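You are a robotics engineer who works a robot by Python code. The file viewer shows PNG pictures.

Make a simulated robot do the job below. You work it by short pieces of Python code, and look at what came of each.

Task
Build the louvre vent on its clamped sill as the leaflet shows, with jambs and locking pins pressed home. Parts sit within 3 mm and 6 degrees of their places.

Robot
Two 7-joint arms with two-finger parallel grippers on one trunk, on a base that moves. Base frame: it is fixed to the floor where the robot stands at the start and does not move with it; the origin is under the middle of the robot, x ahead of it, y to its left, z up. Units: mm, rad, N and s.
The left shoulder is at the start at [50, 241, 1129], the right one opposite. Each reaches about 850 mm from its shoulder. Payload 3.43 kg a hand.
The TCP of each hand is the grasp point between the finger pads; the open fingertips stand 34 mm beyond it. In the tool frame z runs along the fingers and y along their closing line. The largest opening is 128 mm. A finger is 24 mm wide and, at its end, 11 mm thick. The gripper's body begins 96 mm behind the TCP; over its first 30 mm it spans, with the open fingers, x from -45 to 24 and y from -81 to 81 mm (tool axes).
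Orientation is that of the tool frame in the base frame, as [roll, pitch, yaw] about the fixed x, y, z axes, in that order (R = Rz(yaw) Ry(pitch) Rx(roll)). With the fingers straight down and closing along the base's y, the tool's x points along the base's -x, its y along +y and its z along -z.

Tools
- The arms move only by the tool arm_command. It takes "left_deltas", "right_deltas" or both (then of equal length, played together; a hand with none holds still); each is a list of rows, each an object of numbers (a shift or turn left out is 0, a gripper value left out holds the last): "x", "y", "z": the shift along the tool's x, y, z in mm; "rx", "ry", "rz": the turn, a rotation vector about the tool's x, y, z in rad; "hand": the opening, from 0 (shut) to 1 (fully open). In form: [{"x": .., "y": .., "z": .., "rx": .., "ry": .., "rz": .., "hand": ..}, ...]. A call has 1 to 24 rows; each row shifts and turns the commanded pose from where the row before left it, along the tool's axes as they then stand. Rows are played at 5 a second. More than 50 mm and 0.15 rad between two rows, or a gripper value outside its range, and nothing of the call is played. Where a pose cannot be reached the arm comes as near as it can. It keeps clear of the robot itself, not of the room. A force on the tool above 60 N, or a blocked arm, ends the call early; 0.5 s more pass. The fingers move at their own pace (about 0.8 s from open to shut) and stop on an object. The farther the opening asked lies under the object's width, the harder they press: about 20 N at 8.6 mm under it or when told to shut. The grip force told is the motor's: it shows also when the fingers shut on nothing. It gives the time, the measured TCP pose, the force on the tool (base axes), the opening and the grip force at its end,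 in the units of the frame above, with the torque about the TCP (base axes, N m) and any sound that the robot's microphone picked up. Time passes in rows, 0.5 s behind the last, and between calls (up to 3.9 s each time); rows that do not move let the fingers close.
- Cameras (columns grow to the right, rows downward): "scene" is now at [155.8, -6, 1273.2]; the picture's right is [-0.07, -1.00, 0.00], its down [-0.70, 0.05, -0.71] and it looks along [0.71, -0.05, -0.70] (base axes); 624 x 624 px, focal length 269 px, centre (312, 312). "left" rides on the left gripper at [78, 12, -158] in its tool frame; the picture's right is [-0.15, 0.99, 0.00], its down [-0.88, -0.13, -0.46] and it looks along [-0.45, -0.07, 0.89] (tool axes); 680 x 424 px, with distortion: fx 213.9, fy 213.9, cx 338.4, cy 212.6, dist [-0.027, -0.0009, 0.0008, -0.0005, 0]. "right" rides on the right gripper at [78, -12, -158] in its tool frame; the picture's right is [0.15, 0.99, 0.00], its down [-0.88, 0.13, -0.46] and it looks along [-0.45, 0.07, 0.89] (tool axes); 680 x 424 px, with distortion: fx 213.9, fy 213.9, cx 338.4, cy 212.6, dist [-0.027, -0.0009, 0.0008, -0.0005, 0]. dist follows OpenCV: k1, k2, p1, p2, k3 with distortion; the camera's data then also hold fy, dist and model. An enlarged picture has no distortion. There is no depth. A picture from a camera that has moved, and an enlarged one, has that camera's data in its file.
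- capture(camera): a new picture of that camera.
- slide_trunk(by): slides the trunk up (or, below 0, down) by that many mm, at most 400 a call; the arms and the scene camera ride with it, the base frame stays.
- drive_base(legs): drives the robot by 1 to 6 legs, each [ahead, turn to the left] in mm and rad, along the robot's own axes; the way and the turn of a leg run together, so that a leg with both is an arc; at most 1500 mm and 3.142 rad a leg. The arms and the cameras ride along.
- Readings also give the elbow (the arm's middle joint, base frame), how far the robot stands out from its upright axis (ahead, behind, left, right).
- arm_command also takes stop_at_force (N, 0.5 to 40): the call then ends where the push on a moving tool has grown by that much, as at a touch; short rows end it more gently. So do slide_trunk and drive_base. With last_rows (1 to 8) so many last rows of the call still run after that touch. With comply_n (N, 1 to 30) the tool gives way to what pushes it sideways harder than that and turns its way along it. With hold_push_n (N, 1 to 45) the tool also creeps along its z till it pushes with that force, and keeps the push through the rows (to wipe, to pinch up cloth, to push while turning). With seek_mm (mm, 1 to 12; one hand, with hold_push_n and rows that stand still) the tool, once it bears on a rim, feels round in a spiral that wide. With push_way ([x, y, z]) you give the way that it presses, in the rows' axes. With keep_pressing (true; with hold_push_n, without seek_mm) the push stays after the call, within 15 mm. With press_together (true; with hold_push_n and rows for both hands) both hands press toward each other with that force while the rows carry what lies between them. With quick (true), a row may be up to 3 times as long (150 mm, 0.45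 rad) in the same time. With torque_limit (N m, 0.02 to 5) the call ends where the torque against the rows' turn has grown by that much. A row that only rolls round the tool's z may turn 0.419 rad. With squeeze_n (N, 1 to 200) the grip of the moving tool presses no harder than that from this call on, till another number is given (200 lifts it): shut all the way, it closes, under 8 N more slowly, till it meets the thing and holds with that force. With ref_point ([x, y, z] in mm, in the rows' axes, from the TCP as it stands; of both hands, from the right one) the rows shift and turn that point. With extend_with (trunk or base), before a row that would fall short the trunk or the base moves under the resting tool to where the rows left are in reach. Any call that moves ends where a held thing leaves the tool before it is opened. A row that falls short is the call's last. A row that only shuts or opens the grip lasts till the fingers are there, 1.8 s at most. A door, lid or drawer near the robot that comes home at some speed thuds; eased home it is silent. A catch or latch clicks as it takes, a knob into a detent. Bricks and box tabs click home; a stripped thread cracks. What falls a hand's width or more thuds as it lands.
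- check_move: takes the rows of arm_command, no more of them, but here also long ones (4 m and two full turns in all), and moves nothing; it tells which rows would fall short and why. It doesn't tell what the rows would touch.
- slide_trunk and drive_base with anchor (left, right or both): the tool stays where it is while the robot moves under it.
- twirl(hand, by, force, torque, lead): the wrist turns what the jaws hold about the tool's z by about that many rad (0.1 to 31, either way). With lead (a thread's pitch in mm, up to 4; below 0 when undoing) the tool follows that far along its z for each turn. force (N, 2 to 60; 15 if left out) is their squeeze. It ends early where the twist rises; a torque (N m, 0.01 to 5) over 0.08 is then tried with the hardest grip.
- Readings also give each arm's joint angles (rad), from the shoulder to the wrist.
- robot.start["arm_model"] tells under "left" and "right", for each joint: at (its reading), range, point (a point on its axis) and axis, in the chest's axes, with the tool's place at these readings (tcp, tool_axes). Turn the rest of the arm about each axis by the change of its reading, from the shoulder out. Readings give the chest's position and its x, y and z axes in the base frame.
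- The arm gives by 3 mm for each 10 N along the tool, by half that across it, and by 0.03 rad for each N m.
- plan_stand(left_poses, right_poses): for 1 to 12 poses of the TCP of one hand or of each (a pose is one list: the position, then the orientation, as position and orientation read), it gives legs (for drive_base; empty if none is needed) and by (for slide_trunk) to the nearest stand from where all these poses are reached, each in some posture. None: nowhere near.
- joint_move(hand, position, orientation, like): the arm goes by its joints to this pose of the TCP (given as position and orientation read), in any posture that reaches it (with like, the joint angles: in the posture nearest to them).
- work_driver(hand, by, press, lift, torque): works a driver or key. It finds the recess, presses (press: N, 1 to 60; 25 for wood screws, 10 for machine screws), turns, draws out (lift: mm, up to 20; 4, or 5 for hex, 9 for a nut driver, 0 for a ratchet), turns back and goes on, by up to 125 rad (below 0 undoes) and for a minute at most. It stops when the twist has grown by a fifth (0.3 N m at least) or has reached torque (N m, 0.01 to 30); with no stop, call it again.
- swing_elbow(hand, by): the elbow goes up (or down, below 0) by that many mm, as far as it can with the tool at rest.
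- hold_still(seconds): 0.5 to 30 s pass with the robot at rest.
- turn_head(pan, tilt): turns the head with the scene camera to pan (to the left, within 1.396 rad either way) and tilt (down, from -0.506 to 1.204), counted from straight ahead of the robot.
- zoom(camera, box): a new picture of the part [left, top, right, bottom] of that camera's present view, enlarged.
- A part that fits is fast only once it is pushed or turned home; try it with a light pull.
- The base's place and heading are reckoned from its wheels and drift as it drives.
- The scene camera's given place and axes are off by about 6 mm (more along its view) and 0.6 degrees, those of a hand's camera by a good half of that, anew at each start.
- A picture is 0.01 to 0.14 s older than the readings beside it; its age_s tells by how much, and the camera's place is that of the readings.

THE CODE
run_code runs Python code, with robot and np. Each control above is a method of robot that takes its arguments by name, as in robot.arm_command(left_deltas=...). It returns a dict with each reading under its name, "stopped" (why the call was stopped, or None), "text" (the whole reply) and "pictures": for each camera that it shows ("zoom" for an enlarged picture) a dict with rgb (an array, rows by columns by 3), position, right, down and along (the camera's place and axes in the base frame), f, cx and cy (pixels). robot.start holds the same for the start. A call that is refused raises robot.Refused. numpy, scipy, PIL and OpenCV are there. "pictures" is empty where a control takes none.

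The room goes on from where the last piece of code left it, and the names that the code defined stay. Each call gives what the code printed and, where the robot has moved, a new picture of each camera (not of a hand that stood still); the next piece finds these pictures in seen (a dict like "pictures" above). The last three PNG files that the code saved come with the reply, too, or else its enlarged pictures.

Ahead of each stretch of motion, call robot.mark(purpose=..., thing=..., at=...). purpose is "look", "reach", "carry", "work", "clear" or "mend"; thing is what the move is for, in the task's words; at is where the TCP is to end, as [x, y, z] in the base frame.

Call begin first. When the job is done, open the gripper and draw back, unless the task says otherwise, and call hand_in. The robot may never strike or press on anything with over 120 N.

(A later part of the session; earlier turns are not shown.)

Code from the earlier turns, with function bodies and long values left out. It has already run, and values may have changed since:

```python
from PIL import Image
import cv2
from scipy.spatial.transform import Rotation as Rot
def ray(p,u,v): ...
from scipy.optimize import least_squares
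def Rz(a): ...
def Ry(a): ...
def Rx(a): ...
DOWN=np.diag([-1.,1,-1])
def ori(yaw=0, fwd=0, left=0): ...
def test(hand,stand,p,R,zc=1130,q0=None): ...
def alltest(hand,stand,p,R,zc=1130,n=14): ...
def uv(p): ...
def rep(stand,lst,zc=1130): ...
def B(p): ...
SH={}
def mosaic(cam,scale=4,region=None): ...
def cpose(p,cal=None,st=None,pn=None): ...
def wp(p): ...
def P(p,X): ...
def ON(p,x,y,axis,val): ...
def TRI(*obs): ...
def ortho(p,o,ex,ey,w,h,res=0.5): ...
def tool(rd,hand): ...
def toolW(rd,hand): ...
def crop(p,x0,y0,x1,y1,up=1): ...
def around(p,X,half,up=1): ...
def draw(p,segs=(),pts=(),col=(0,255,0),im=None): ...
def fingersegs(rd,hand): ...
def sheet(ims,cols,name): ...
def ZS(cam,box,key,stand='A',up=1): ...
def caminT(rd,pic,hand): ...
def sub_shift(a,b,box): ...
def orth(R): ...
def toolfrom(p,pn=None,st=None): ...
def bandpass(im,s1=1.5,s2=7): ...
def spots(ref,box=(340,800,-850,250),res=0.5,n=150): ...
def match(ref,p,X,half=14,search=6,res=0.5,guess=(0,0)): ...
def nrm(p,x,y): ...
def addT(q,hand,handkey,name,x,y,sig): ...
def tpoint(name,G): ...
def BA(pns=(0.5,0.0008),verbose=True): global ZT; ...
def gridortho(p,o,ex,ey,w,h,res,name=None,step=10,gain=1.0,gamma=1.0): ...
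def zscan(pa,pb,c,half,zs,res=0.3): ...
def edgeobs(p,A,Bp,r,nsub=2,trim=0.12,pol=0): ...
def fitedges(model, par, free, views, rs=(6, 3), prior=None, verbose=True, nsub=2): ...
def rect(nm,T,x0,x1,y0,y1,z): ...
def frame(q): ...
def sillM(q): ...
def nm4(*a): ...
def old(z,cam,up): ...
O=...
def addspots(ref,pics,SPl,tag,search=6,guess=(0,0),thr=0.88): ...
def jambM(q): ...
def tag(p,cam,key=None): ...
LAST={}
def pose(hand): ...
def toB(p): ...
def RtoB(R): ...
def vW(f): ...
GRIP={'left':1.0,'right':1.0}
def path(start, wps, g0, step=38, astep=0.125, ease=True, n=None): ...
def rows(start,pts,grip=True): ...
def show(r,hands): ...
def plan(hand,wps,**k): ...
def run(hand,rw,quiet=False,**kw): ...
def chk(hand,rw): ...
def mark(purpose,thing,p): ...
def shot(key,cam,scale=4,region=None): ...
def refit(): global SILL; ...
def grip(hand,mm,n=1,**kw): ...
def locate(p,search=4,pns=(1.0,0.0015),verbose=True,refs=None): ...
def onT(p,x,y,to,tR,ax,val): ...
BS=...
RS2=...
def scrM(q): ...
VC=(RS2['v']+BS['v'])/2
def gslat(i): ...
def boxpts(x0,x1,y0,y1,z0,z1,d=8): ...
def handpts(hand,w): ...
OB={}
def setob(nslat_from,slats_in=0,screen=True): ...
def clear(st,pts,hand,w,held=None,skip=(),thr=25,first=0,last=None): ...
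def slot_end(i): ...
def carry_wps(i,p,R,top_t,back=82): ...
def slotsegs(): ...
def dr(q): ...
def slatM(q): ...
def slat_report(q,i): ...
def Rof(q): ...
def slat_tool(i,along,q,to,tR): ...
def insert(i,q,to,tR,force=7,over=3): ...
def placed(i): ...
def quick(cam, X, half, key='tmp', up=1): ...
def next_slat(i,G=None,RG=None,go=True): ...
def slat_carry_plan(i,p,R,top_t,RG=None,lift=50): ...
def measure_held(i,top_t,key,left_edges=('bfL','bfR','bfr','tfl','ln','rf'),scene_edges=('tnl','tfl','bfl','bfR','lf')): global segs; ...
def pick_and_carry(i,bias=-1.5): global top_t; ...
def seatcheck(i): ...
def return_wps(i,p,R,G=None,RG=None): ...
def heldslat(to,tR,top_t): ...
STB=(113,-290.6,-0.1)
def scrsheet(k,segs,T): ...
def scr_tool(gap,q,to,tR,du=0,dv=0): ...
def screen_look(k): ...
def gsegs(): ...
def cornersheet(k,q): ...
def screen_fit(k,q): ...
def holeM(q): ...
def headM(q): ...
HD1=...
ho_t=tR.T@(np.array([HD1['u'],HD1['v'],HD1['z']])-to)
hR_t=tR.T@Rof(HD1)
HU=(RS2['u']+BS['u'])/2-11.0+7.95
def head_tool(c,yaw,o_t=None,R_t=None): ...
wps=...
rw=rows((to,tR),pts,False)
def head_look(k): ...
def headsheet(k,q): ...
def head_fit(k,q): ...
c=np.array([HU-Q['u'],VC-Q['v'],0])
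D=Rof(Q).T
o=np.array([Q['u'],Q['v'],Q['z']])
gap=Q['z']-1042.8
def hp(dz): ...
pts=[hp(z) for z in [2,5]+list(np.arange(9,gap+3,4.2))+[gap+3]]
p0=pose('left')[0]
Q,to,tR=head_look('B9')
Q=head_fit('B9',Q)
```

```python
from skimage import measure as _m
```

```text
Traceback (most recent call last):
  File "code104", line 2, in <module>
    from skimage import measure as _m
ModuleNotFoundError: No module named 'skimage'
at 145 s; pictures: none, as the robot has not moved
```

```python
def redcontour(p,X,half):
    q=around(p,X,half,3); f=q['rgb'].astype(float); red=(f[...,0]-np.maximum(f[...,1],f[...,2]))/(f.sum(2)/3+12)
    red=cv2.GaussianBlur(red,(0,0),1.0); m=((red>0.85)&(np.abs(f[...,1]-f[...,2])<0.16*f[...,0]+6)).astype(np.uint8)
    n,lab,stt,cen=cv2.connectedComponentsWithStats(m); cs=[]
    for i in range(1,n):
        if stt[i,4]>150:
            cs+=[c[:,0,:] for c in cv2.findContours((lab==i).astype(np.uint8),cv2.RETR_EXTERNAL,cv2.CHAIN_APPROX_NONE)[0]]
    return q,(np.vstack(cs)[::6] if cs else np.zeros((0,2)))
def pinsdf(q,X):
    R=Rof(q); Y=(X-[q['u'],q['v'],q['z']])@R; r=np.hypot(Y[...,0],Y[...,1]); z=Y[...,2]
    def cyl(rad,z0,z1,b):
        a=r-rad+b; c=np.abs(z-(z0+z1)/2)-(z1-z0)/2+b
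        return np.hypot(np.maximum(a,0),np.maximum(c,0))+np.minimum(np.maximum(a,c),0)-b
    return np.minimum(cyl(q['R'],-q['T'],0,0.6),cyl(q['r'],-q['L'],-1,1.5))
def pinfit(q,free,views,prior={},verbose=True):
    q=dict(q); q0=dict(q); RO=[];RD=[]; shown=[]
    for p,half in views:
        z,c=redcontour(p,frame(q)(0,0,-q['L']*0.35),half); w=wp(z); shown.append((z,c))
        for x,y in c: o,d=ray(w,x,y); RO.append(o);RD.append(d)
    RO=np.array(RO);RD=np.array(RD); t0=np.einsum('ij,ij->i',frame(q)(0,0,-20)-RO,RD); X=RO[:,None]+(t0[:,None]+np.arange(-45,45,.4))[...,None]*RD[:,None]
    def f(x):
        a=dict(q); a.update(zip(free,x)); e=pinsdf(a,X).min(1)
        return np.r_[e/0.25,[(a[k]-q0[k])/prior.get(k,5)*3 for k in free]]
    x=[q[k] for k in free]
    for sc in (4,1): x=least_squares(f,x,loss='cauchy',f_scale=sc,diff_step=None,x_scale=1).x
    q.update(zip(free,x)); e=f(x)[:len(X)]*.25
    if verbose: print({k:round(float(q[k]),2) for k in free},'n',len(e),'med %.2f'%np.median(np.abs(e)),'inl %.2f'%np.mean(np.abs(e)<.5))
    return q,shown
def pinsegs(q):
    T=frame(q); S=[]; a=np.linspace(0,2*np.pi,25)
    for rad,z in ((q['R'],0),(q['R'],-q['T']),(q['r'],-q['L']+1.5)):
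        c=[T(rad*np.cos(t),rad*np.sin(t),z) for t in a]; S+=list(zip(c[:-1],c[1:]))
    return S+[(T(0,0,0),T(0,0,-q['L']))]
def pinshow(q,shown,name='z1.png',extra=()):
    ims=[]
    for z,c in shown:
        im=draw(z,extra,col=(255,0,255),im=draw(z,pinsegs(q)))
        for x,y in c: im[int(y),int(x)]=(255,255,0)
        ims.append(im)
    sheet(ims,min(4,len(ims)),name)
PINS=[]
for k,v in enumerate((-45.2,4.6)):
    q=dict(u=493.7,v=v,z=810.3,yaw=0,pit=0,rol=0,R=9,T=8,r=4,L=49)
    q,sh=pinfit(q,['u','v','z','R','T','r','pit','rol'],[(SH['B0s'],48),(SH['A0s'],42),(SH['B0l'],30),(SH['A0l'],30),(O['s1'],65),(O['r1'],50),(SH['A4l'],40)] if k==0 else [(SH['B0s'],48),(SH['A0s'],42),(SH['B0l'],30),(SH['A0l'],30),(O['s1'],65),(SH['A0r'],35),(SH['A4l'],40)],prior=dict(pit=3,rol=3))
    PINS.append(q); pinshow(q,sh,'z%d.png'%(k+1))
```

```text
{'u': 494.95, 'v': -44.42, 'z': 810.69, 'R': 9.65, 'T': 11.07, 'r': 3.89, 'pit': 0.55, 'rol': -0.31} n 564 med 0.19 inl 0.73
{'u': 494.87, 'v': 5.44, 'z': 810.8, 'R': 9.54, 'T': 11.06, 'r': 3.66, 'pit': -0.17, 'rol': 0.02} n 536 med 0.29 inl 0.72
at 145 s; pictures: z1.png, z2.png
```

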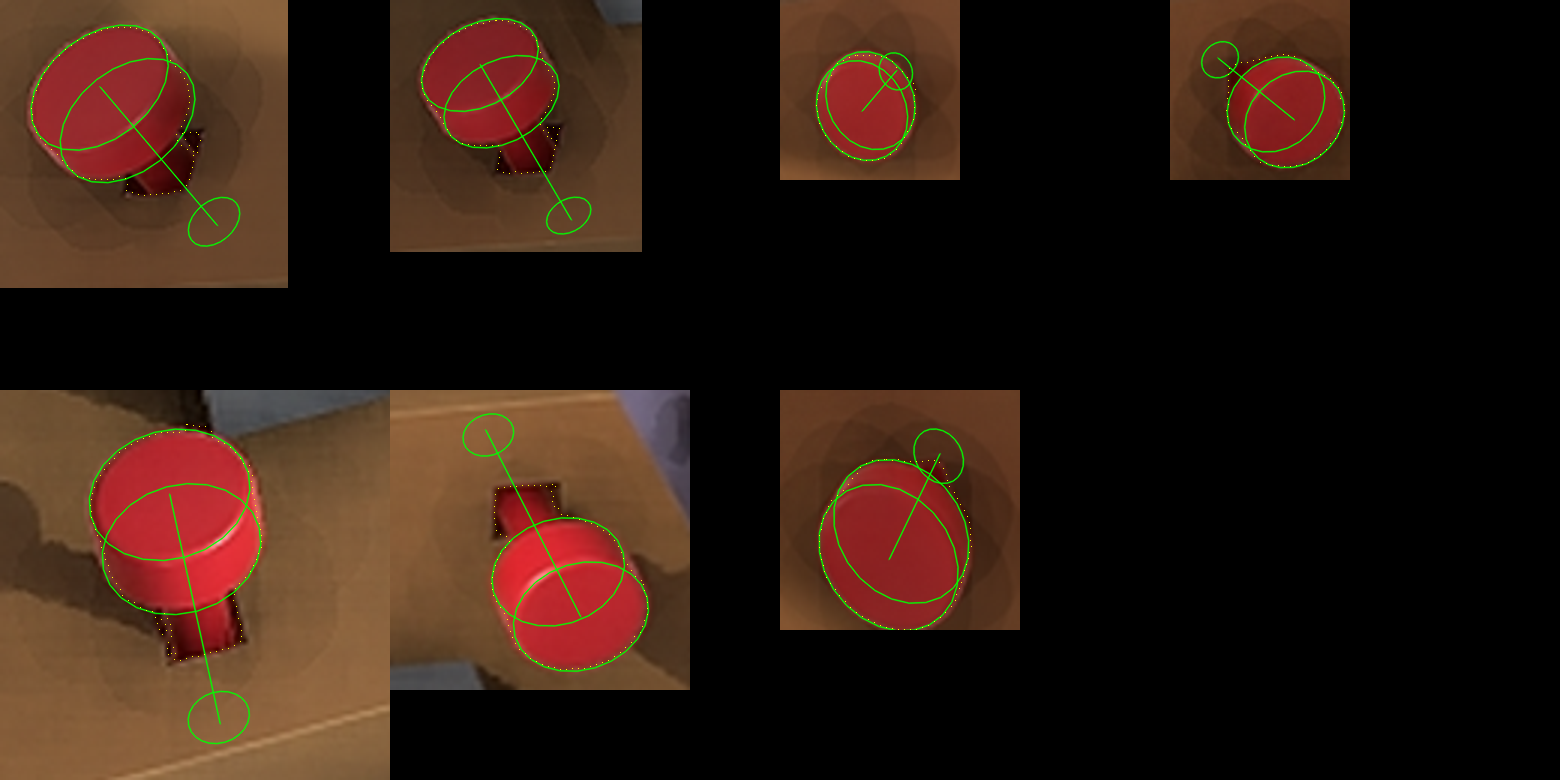

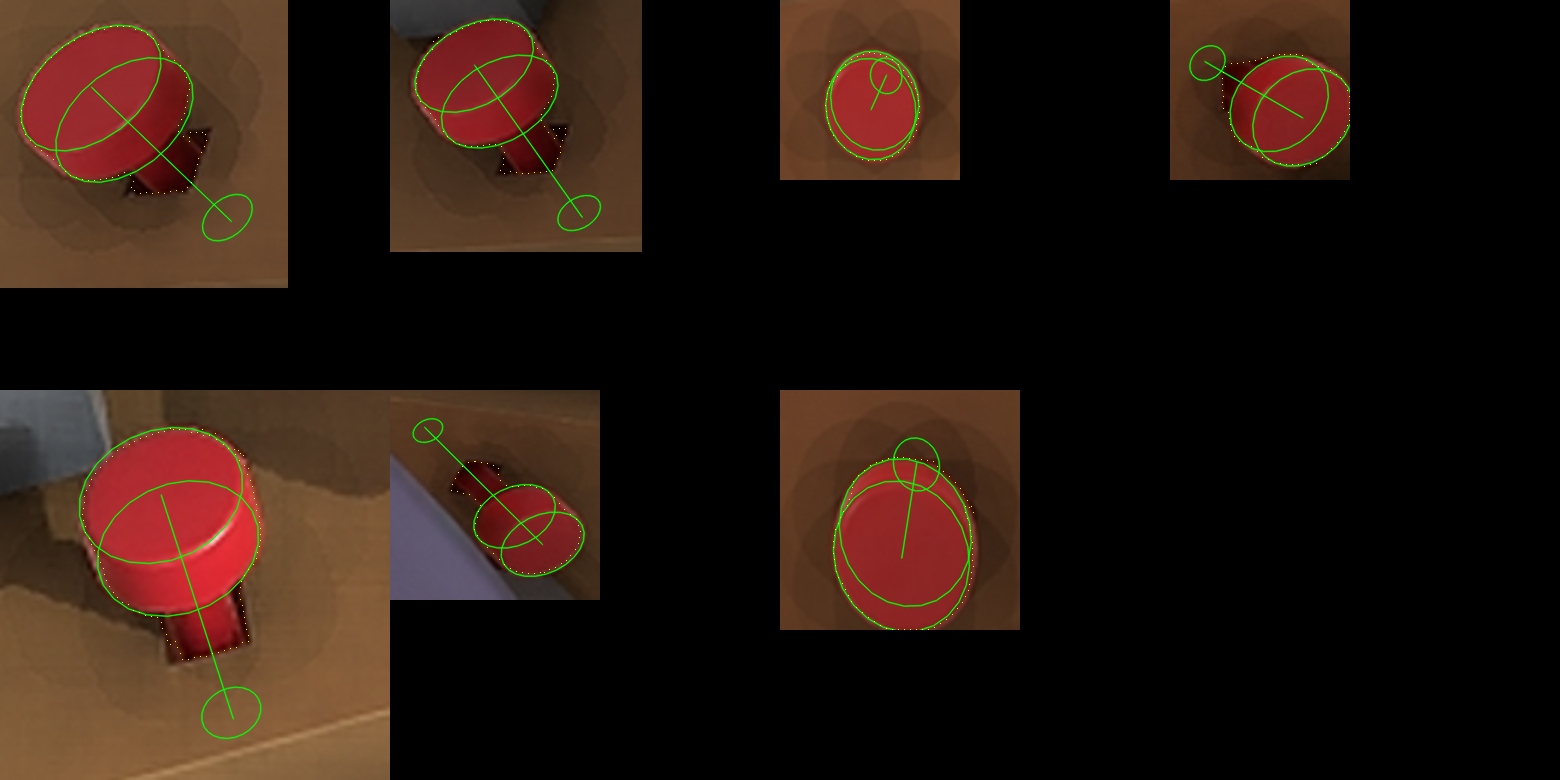

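```python
import inspect
print(pose('left')); print(pose('right')); print(GRIP); print(OB); print(PINS); print(Q)
```

```text
(array([ 505.13, -251.42, 1057.28]), array([[ 0.  , -1.  ,  0.  ],
       [-0.85, -0.01, -0.53],
       [ 0.53, -0.  , -0.85]]))
(array([ 519.23, -609.93, 1086.12]), array([[-0.98,  0.  ,  0.17],
       [ 0.  ,  1.  , -0.01],
       [-0.17, -0.01, -0.98]]))
{'left': 0.0, 'right': 0.140625}
{'table': (335, 1000, -850, 320, 700, 760.4833630436248), 'sill': (475, 560, -414, -114, 760.4833630436248, 787), 'red': (476, 541.4, -139, -114, 786, 1018), 'blue': (476, 541.4, -413.5, -388.7, 786, 1018), 'redt': (511, 535, -135.5, -118, 1018, 1040), 'bluet': (511, 535, -410, -392.5, 1018, 1040), 'rackL': (397, 640, -519, -496, 760.4833630436248, 788), 'rackR': (397, 640, -690, -666, 760.4833630436248, 788), 'block': (475, 600, -95, 56, 760.4833630436248, 786), 'pins': (483, 503, -55, 15, 786, 812), 'leaflet': (693, 890, -440, 15, 760.4833630436248, 1030), 'vent': (476, 541, -413, -114, 786, 1018), 'table2': (100, 1000, 330, 900, 700, 830), 'rhand': (380, 580, -700, -540, 1050, 1330)}
[{'u': np.float64(494.9531864213242), 'v': np.float64(-44.42332184808539), 'z': np.float64(810.6928108848707), 'yaw': 0, 'pit': np.float64(0.5541906475802306), 'rol': np.float64(-0.31145376865926855), 'R': np.float64(9.647300527695622), 'T': np.float64(11.070700639274166), 'r': np.float64(3.8869153235807516), 'L': 49}, {'u': np.float64(494.8728706260296), 'v': np.float64(5.437229572862655), 'z': np.float64(810.7982995619378), 'yaw': 0, 'pit': np.float64(-0.16881926927532567), 'rol': np.float64(0.019617531154974104), 'R': np.float64(9.53597822039645), 'T': np.float64(11.062890192571384), 'r': np.float64(3.6604831791800443), 'L': 49}]
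{'u': np.float64(505.8560760704224), 'v': np.float64(-264.0207638145242), 'z': np.float64(1042.6570564278472), 'yaw': np.float64(-0.010779872391232927), 'pit': np.float64(0.18913216494917223), 'rol': np.float64(-0.14112230740630918), 'L': np.float64(299.2964143933352), 'W': np.float64(60.225311679986255), 'H': 25, 'hx': np.float64(-7.954655473963626), 'd': np.float64(274.52847310891923)}
at 145 s; pictures: none, as the robot has not moved
```

```python
from PIL import Image
for i,c in enumerate(['scene','left','right']):
    r=robot.capture(camera=c); im=Image.fromarray(r['pictures'][c]['rgb']); im=im.resize((im.width*2,im.height*2),Image.LANCZOS); im.save('z%d.png'%(i+1))
print(r['text'])
```

```text
taken
at 145 s; pictures: z1.png, z2.png, z3.png
```

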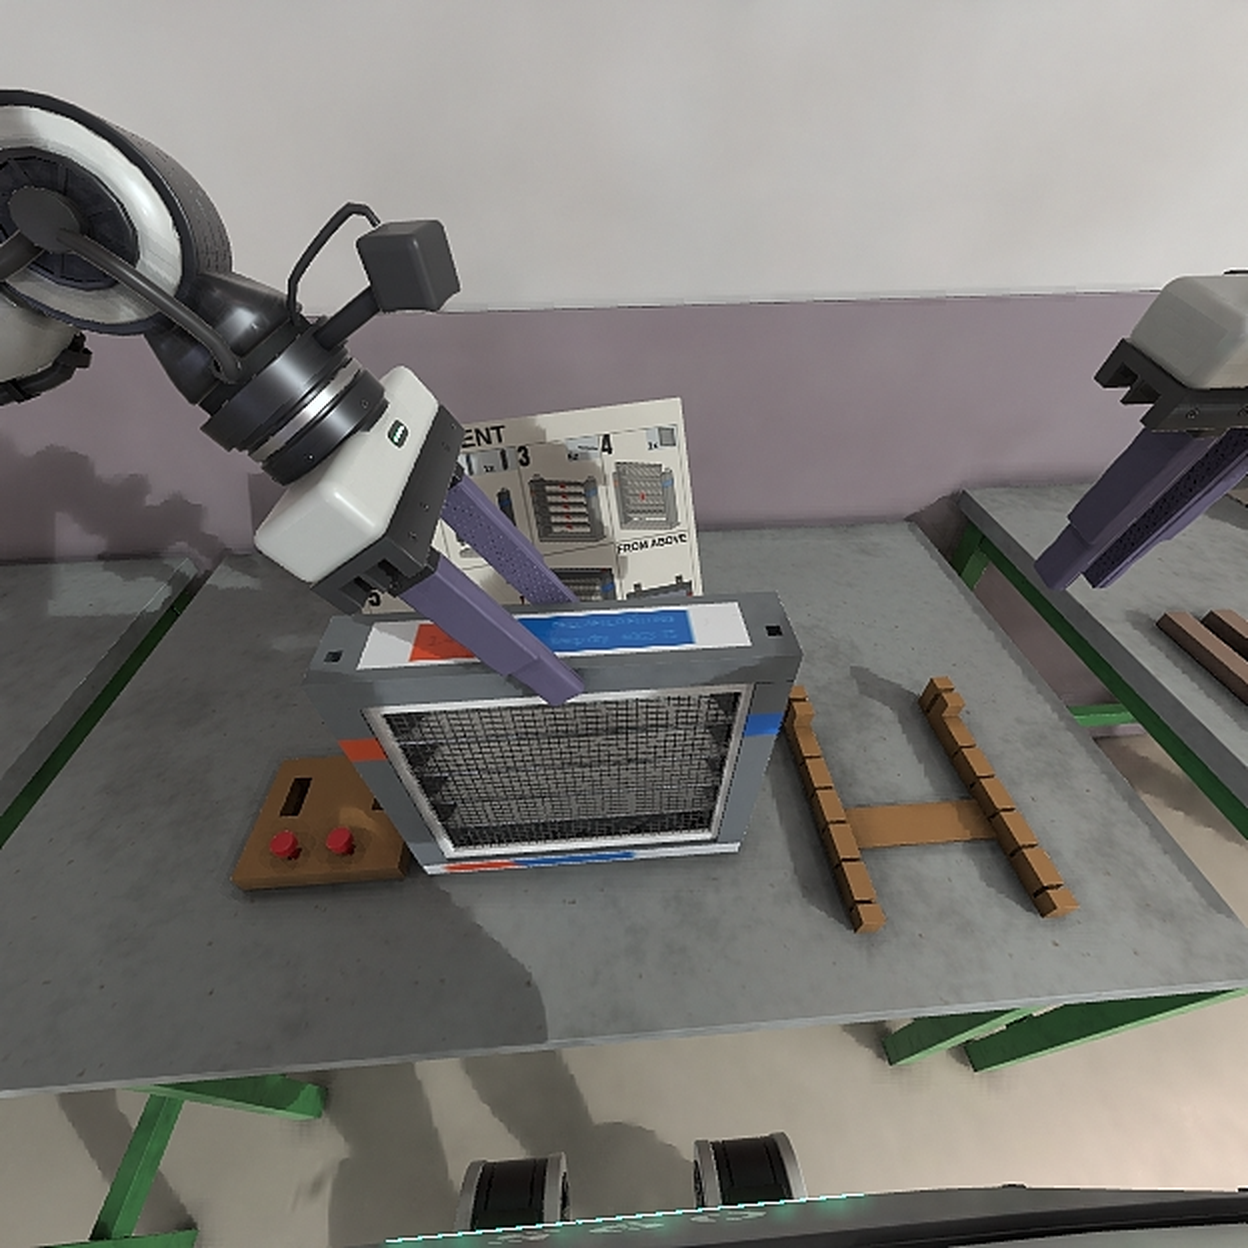

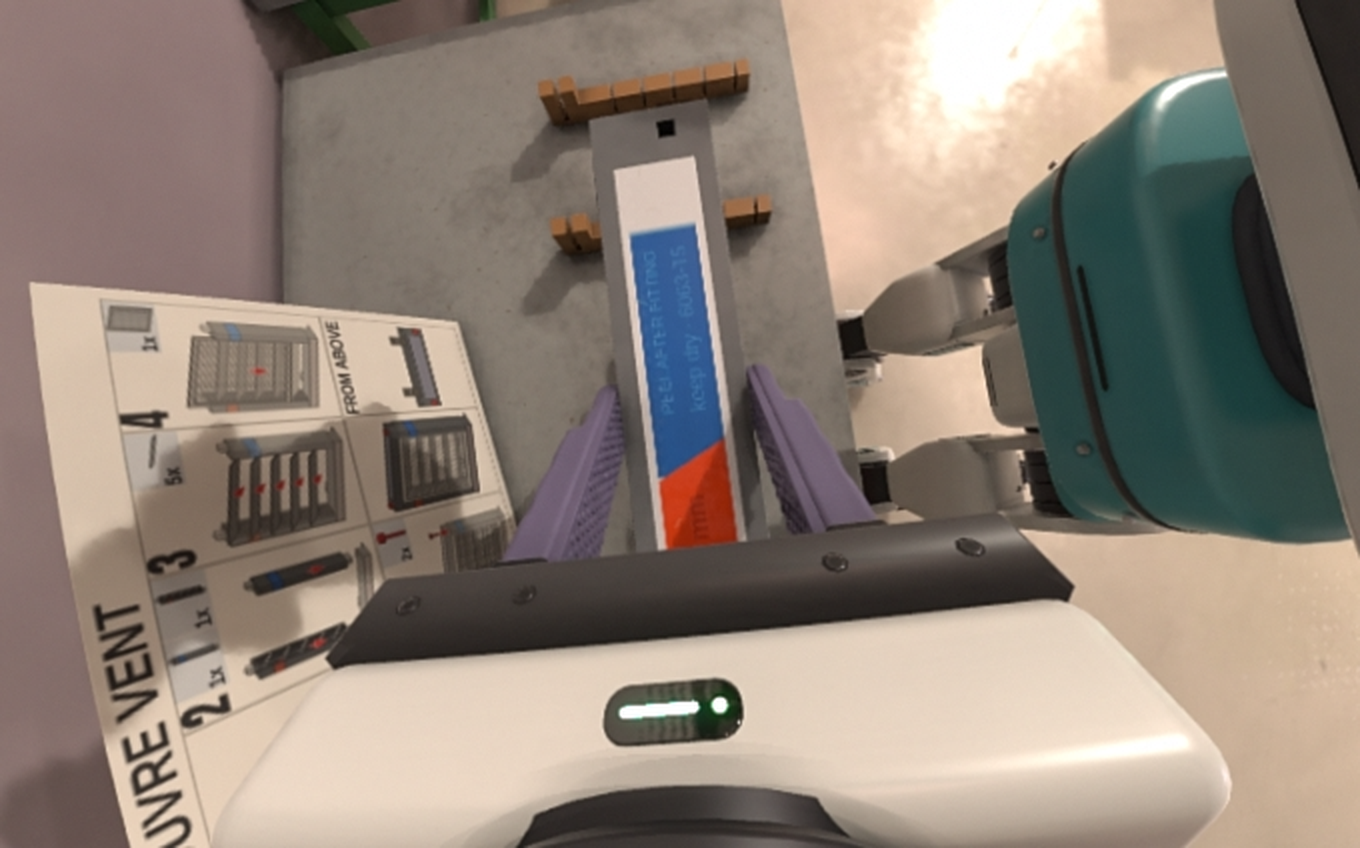

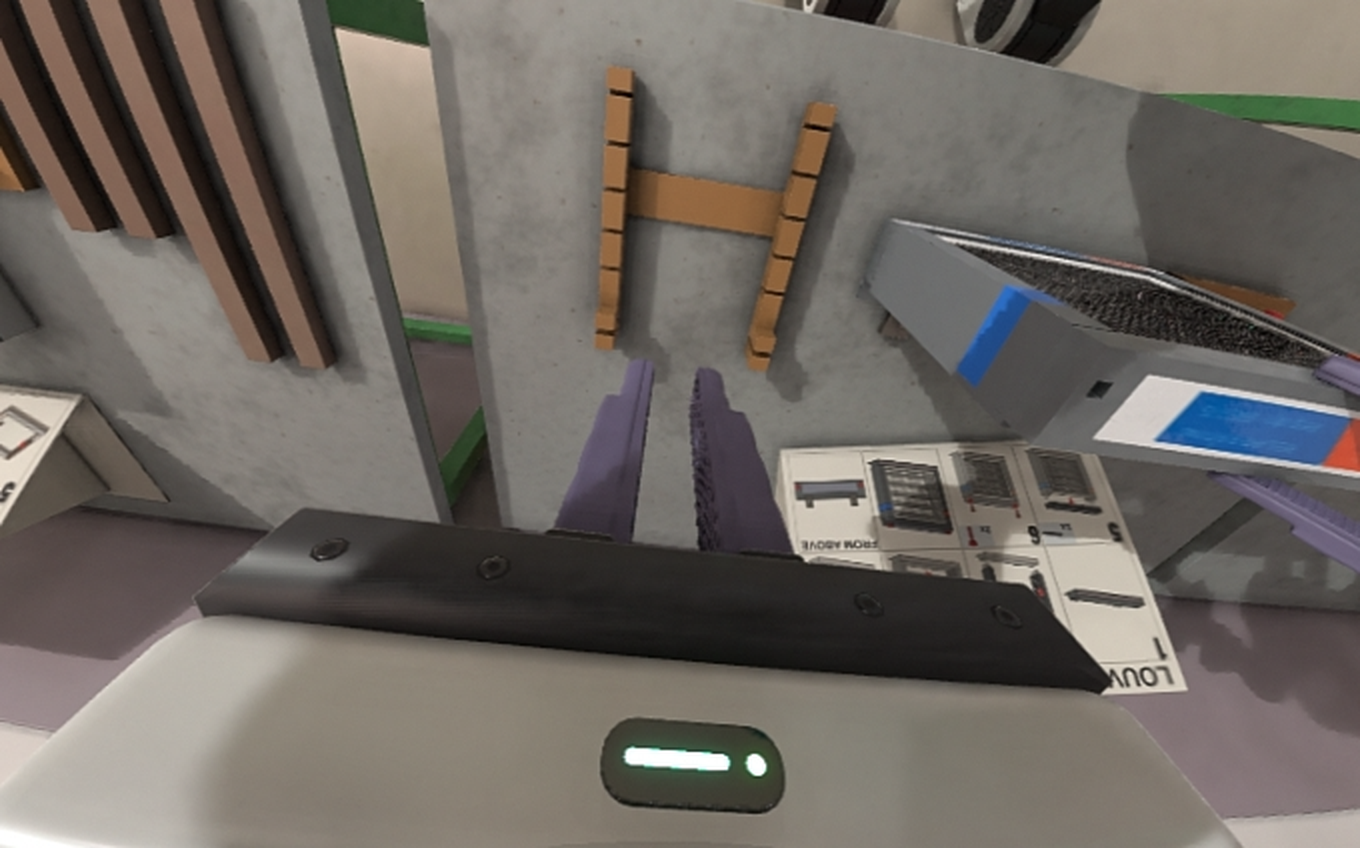

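```python
a=robot.zoom(camera='right',box=[390,215,560,290])['pictures']['zoom']['rgb']; Image.fromarray(a).rotate(180).resize((a.shape[1]*2,a.shape[0]*2),Image.LANCZOS).save('z1.png')
a=robot.zoom(camera='left',box=[160,150,270,300])['pictures']['zoom']['rgb']; im=Image.fromarray(a).rotate(-90,expand=True); im.resize((im.width*2,im.height*2),Image.LANCZOS).save('z2.png')
a=robot.zoom(camera='scene',box=[110,370,214,474])['pictures']['zoom']['rgb']; im=Image.fromarray(a); im.resize((im.width*2,im.height*2),Image.LANCZOS).save('z3.png')
print(STB)
```

```text
(113, -290.6, -0.1)
at 145 s; pictures: z1.png, z2.png, z3.png
```

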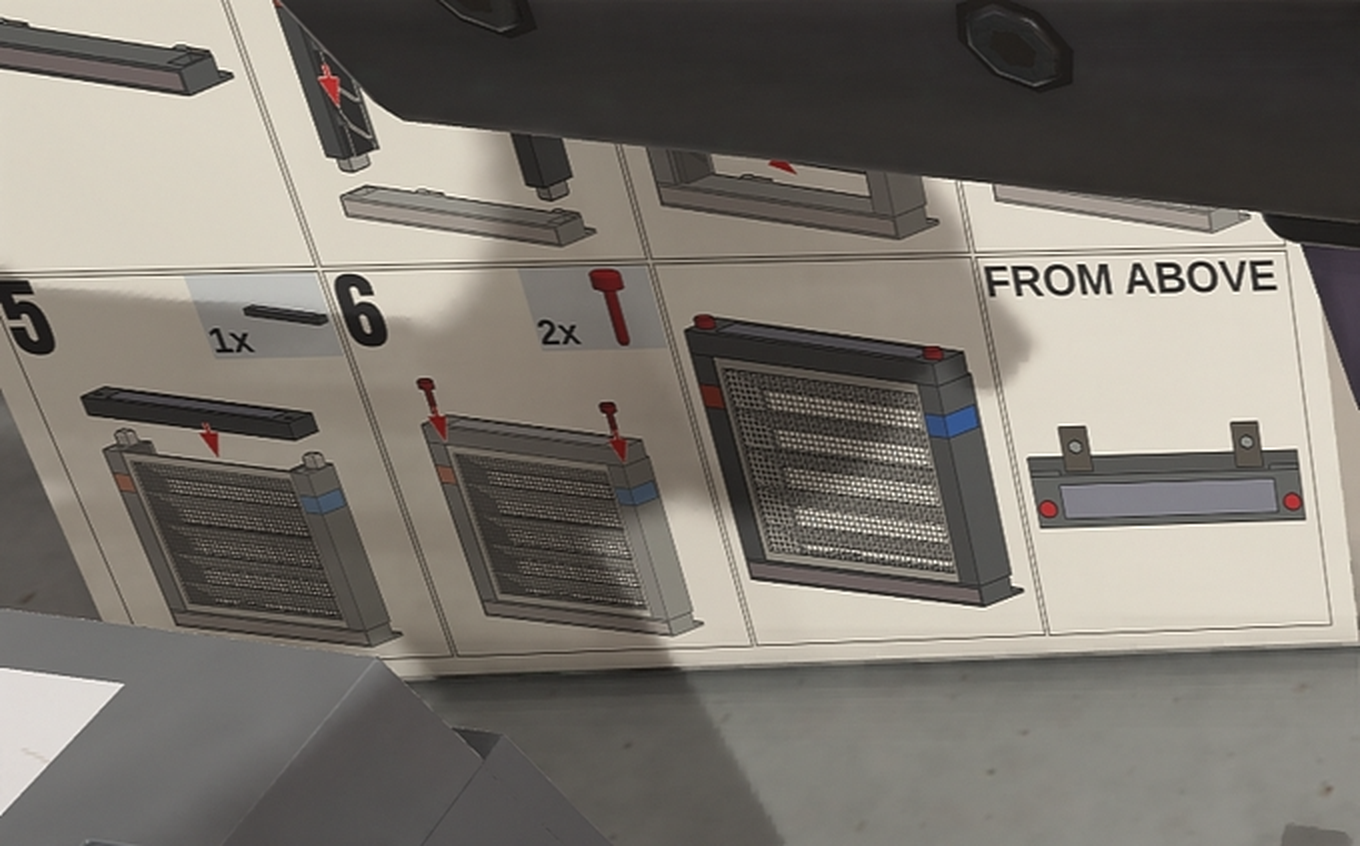

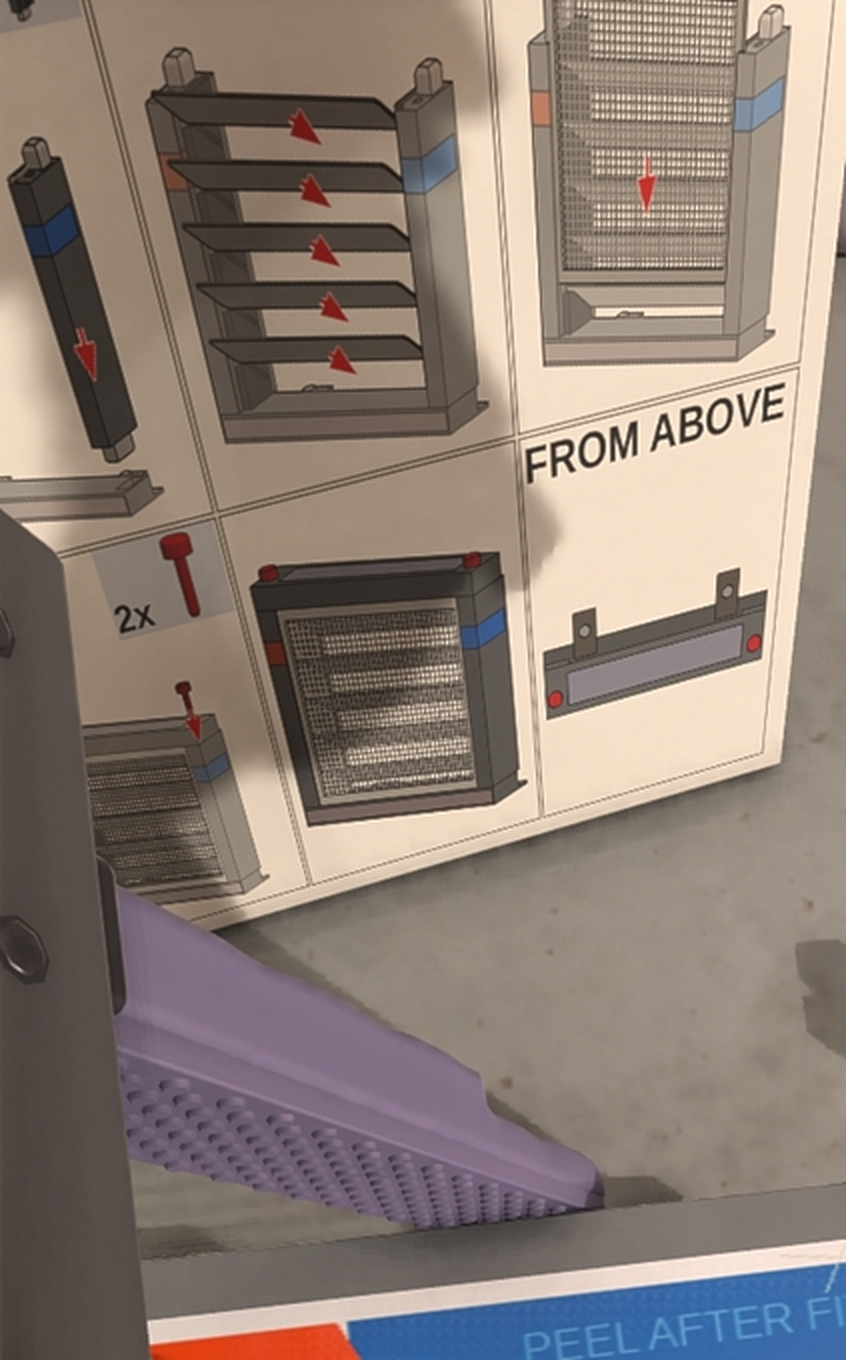

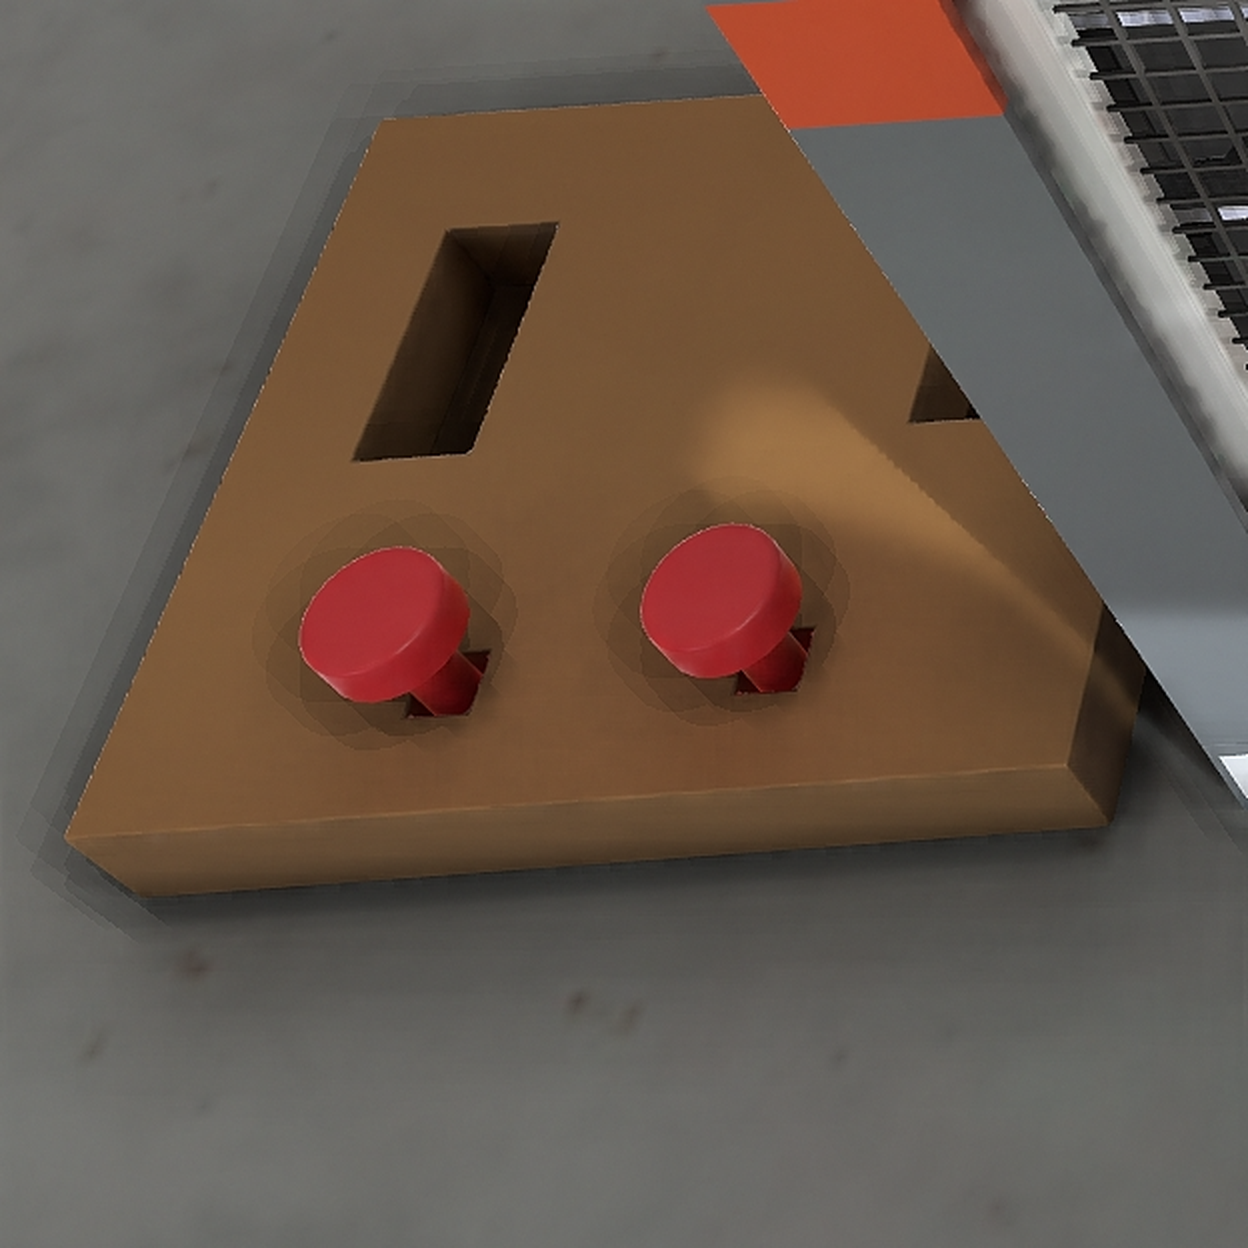

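```python
for k in ('red','blue','redt','bluet','sill'): OB.pop(k,None)
OB['head']=(475.7,536,-414,-114,1018,1043); OB['vent']=(476,541.4,-413.5,-114,760,1018)
st=pose('left'); R0=st[1]; p0=st[0]
def oy(yaw,t): return Rx(-t)@ori(yaw)
print(np.round(oy(90,32),2))
RP=ori(252)
pin=PINS[1]; pp=np.array([pin['u'],pin['v'],pin['z']])
HOV=pp+[0,0,33.8+18]
wps=[(p0+[0,24,44],R0,80,22),((503,-120,1112),oy(135,22),45,60),((497,5,1075),oy(190,10),36,70),(HOV+[0,0,45],RP,36,30),(HOV,RP,36)]
pts=path(st,wps,80/128,step=36,astep=0.138)
rw=rows(st,pts); print(len(rw), max(np.linalg.norm([r['rx'],r['ry'],r['rz']]) for r in rw), max(np.linalg.norm([r['x'],r['y'],r['z']]) for r in rw))
for a in pts: print(a[0].round(), Rot.from_matrix(a[1]@DOWN).as_euler('zyx',degrees=True).round(), round(a[2]*128))
clear(st,pts,'left',80,thr=60,last=5); clear(st,pts,'left',50,thr=70,first=5)
chk('left',rw)
q=np.array(LAST['cap']['left_joint angles']) if 'left_joint angles' in LAST['cap'] else np.array([1.75,.73,-1.38,1.95,-1.16,1.28,-.31])
for a in pts[::2]+[pts[-1]]:
    q,e,er,mg,PP=test('left',STB,a[0],a[1],1132,q0=q); print(q,e,er,mg,PP.ravel())
```

```text
[[-0.   -1.    0.  ]
 [-0.85  0.   -0.53]
 [ 0.53 -0.   -0.85]]
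25 0.13741278919419372 33.09217662071457
[ 505. -246. 1068.] [ 90.  -0. -32.] 80
[ 505. -232. 1091.] [ 91.  -0. -32.] 80
[ 505. -208. 1103.] [ 98.  -1. -30.] 74
[ 504. -190. 1105.] [106.  -1. -28.] 68
[ 504. -171. 1107.] [114.  -1. -27.] 62
[ 504. -153. 1108.] [121.  -1. -25.] 56
[ 503. -135. 1108.] [129.  -1. -23.] 52
[ 502. -117. 1106.] [137.  -1. -22.] 48
[ 502.  -99. 1104.] [144.  -1. -20.] 45
[ 501.  -81. 1100.] [152.  -2. -18.] 43
[ 500.  -63. 1095.] [160.  -2. -17.] 41
[ 499.  -46. 1090.] [168.  -2. -15.] 40
[ 499.  -31. 1082.] [175.  -2. -13.] 39
[ 498.  -19. 1072.] [-177.   -2.  -12.] 38
[ 497.   -9. 1060.] [-169.   -2.  -10.] 37
[ 497.   -2. 1046.] [-161.   -2.   -9.] 36
[ 497.    3. 1029.] [-154.   -2.   -7.] 36
[ 496.    5. 1010.] [-146.   -2.   -6.] 36
[496.   5. 989.] [-138.   -2.   -5.] 36
[496.   5. 969.] [-131.   -2.   -3.] 36
[495.   5. 948.] [-123.   -2.   -2.] 36
[495.   5. 926.] [-115.   -1.   -1.] 36
[495.   5. 893.] [-109.   -0.   -0.] 36
[495.   5. 871.] [-108.    0.   -0.] 36
[495.   5. 863.] [-108.    0.   -0.] 36
clear: {'fing/vent': (7.7, 0), 'fing/head': (9.1, 0)}
clear: {'fing/table': (68.1, 24), 'fing/block': (42.6, 24), 'fing/pins': (19.9, 24), 'fing/vent': (45.5, 7), 'fing/head': (20.6, 7), 'body/vent': (52.5, 21), 'body/head': (49.5, 20), 'wrist/vent': (62.7, 24), 'wrist/head': (62.6, 22)}
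25 rows: every row is in reach
[ 1.83  0.76 -1.43  1.96 -1.09  1.26 -0.33] 0.0 0.0 0.56 [280. 440.  65. 391. 170. 136.]
[ 1.95  0.83 -1.44  1.92 -0.99  1.36 -0.25] 0.0 0.0 0.6 [258. 456.  84. 389. 201. 175.]
[ 2.    0.89 -1.48  1.91 -0.97  1.44 -0.04] 0.0 0.0 0.56 [240. 470.  90. 386. 226. 186.]
[ 2.05  0.95 -1.52  1.9  -0.96  1.52  0.17] 0.0 0.0 0.48 [223. 482.  92. 385. 250. 192.]
[ 2.09  1.01 -1.56  1.91 -0.97  1.59  0.38] 0.0 0.0 0.42 [207. 494.  90. 383. 273. 193.]
[ 2.11  1.08 -1.6   1.91 -1.01  1.65  0.59] 0.0 0.0 0.35 [191. 504.  85. 380. 295. 189.]
[ 2.12  1.13 -1.63  1.93 -1.06  1.7   0.8 ] 0.0 0.0 0.31 [178. 513.  77. 378. 314. 180.]
[ 2.09  1.18 -1.65  1.96 -1.13  1.71  1.04] 0.0 0.0 0.29 [169. 520.  67. 377. 324. 160.]
[ 2.02  1.22 -1.65  2.01 -1.22  1.69  1.3 ] 0.0 0.0 0.32 [164. 525.  54. 375. 325. 131.]
[ 1.92  1.23 -1.65  2.08 -1.32  1.64  1.59] 0.0 0.0 0.36 [165. 527.  40. 373. 316.  92.]
[ 1.81  1.22 -1.67  2.11 -1.43  1.59  1.89] 0.0 0.0 0.4 [172. 525.  28. 375. 305.  52.]
[ 1.64  1.2  -1.66  2.11 -1.56  1.53  2.16] 0.0 0.0 0.4 [182. 522.   7. 381. 297.  -3.]
[ 1.51  1.19 -1.62  2.1  -1.64  1.49  2.17] 0.0 0.0 0.41 [183. 522.  -9. 381. 297. -33.]
[ 1.51  1.19 -1.62  2.1  -1.64  1.49  2.17] 0.0 0.0 0.41 [183. 522.  -9. 381. 297. -33.]
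at 145 s; pictures: scene
```

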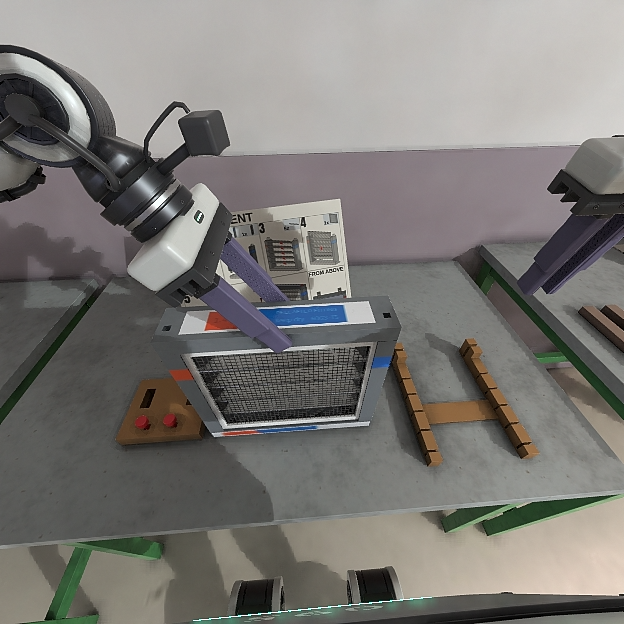

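```python
mark('clear','head rail',p0+[0,24,44])
r=grip('left',80)
st=pose('left')
pts=path(st,wps,80/128,step=36,astep=0.138,n=24)
rw=rows(st,pts); mx=max(np.linalg.norm([r['rx'],r['ry'],r['rz']]) for r in rw); print(len(rw),mx)
if mx<0.149 and abs(r['left_gripper_width']-80)<4:
    mark('reach','locking pin',HOV)
    r=run('left',rw)
```

```text
t 146.1 stopped: None
  left TCP [ 505.16 -251.45 1057.29] ypr [ 90.26  -0.2  -31.81] F [-0.46 -0.19 -1.5 ] M [ 0.   -0.02 -0.04] w 80.1 gf 0.1 q [ 1.75  0.73 -1.38  1.95 -1.16  1.28 -0.31]
  | left joints allow a turn about the tool's z of: [2.793, -4.189]
  | chest position: [173.1, -254.5, 1132.4]
24 0.14368228574175226
t 151.2 stopped: None
  left TCP [491.82   6.52 860.66] ypr [-107.88    0.18    0.45] F [-0.14  0.66 -1.  ] M [-0.02 -0.01 -0.02] w 37.0 gf 0.1 q [ 1.71  1.16 -1.87  2.08 -1.61  1.4   2.17]
  | left joints allow a turn about the tool's z of: [5.061, -0.698]
  | chest position: [172.9, -256.3, 1135.8]
at 151 s; pictures: scene, left
```

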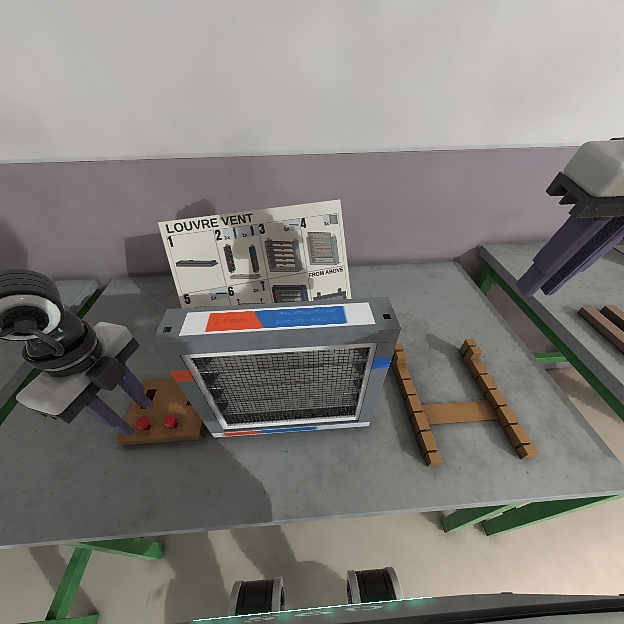

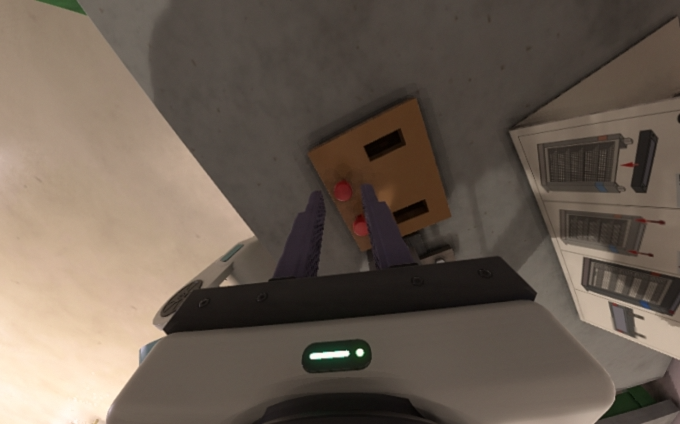

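```python
shot('p1L','left',4); shot('p1S','scene',4)
locate(SH['p1L']); locate(SH['p1S'])
to,tR=toolfrom(SH['p1L']); print('tool',to,Rot.from_matrix(tR@DOWN).as_euler('zyx',degrees=True), pose('left')[0])
q1,sh=pinfit(PINS[1],['u','v','z'],[(SH['p1L'],75),(SH['p1S'],50)])
pinshow(q1,sh,'z1.png',extra=[(to+tR@[0,0,0],to+tR@[0,0,80])])
print('pin top in tool',tR.T@(np.array([q1['u'],q1['v'],q1['z']])-to))
z=around(SH['p1S'],(505,-264,1030),(560,160)); Image.fromarray(z['rgb']).save('z2.png')
z=quick('right',(505,-405,1020),45); Image.fromarray(z['rgb']).save('z3.png')
```

```text
p1L 8 spots, pn [ 2.73 -0.    0.26] [ 0.08 -0.32  0.77] med res 0.05
p1S 159 spots, pn [-0.11  0.13  0.23] [ 0.06 -0.02  0.03] med res 0.07
tool [494.58   5.82 860.91] [-107.83    0.16    0.45] [491.82   6.52 860.66]
{'u': 494.96, 'v': 5.64, 'z': 810.79} n 193 med 0.15 inl 0.82
pin top in tool [-0.39  0.68 50.11]
at 151 s; pictures: z1.png, z2.png, z3.png
```

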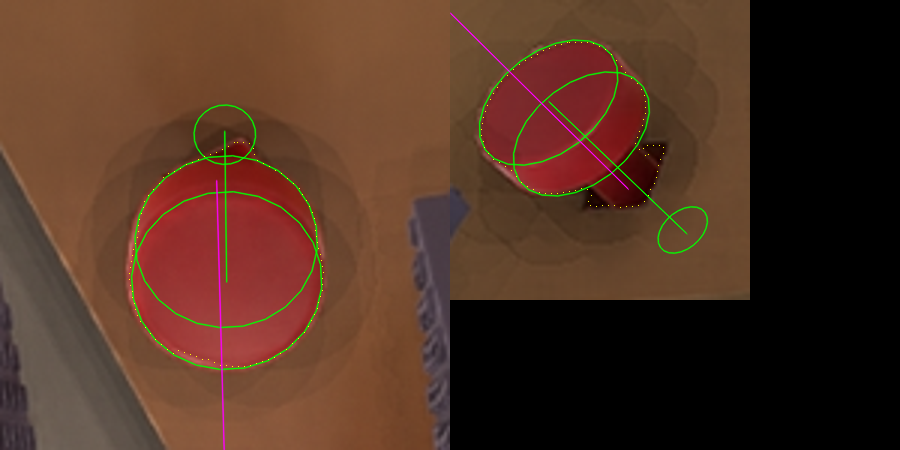

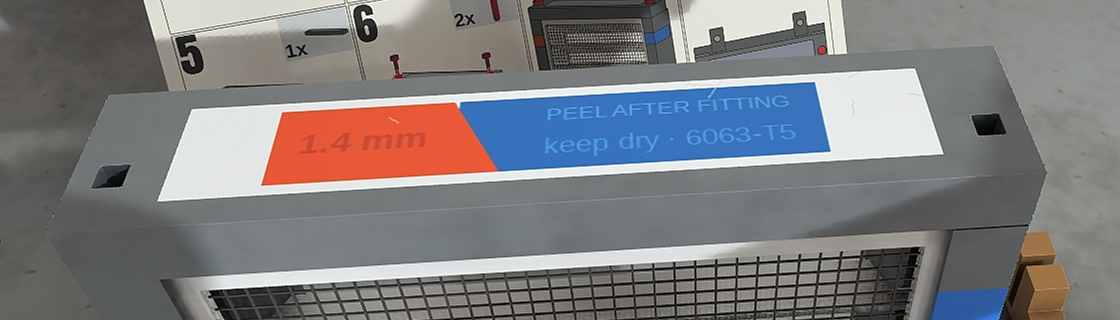

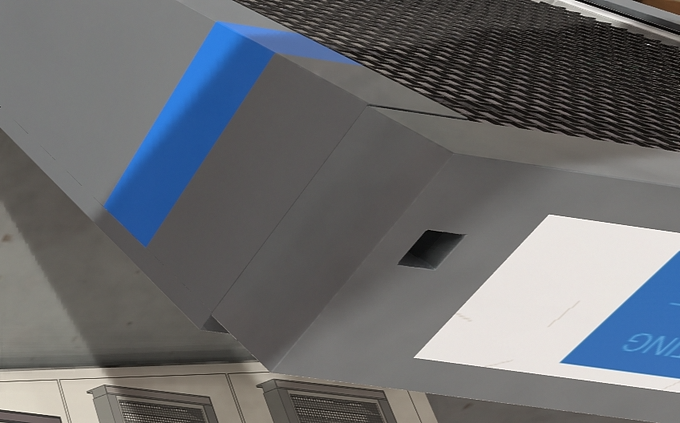

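```python
a=quick('scene',(485,-400,1022),22); b=quick('scene',(485,-128,1022),22)
sheet([b['rgb'],a['rgb']],2,'z1.png')
z=quick('right',(478,-413,1018),18); z2=quick('right',(535,-413,1018),18); sheet([z['rgb'],z2['rgb']],2,'z2.png')
```

```text
at 151 s; pictures: z1.png, z2.png
```

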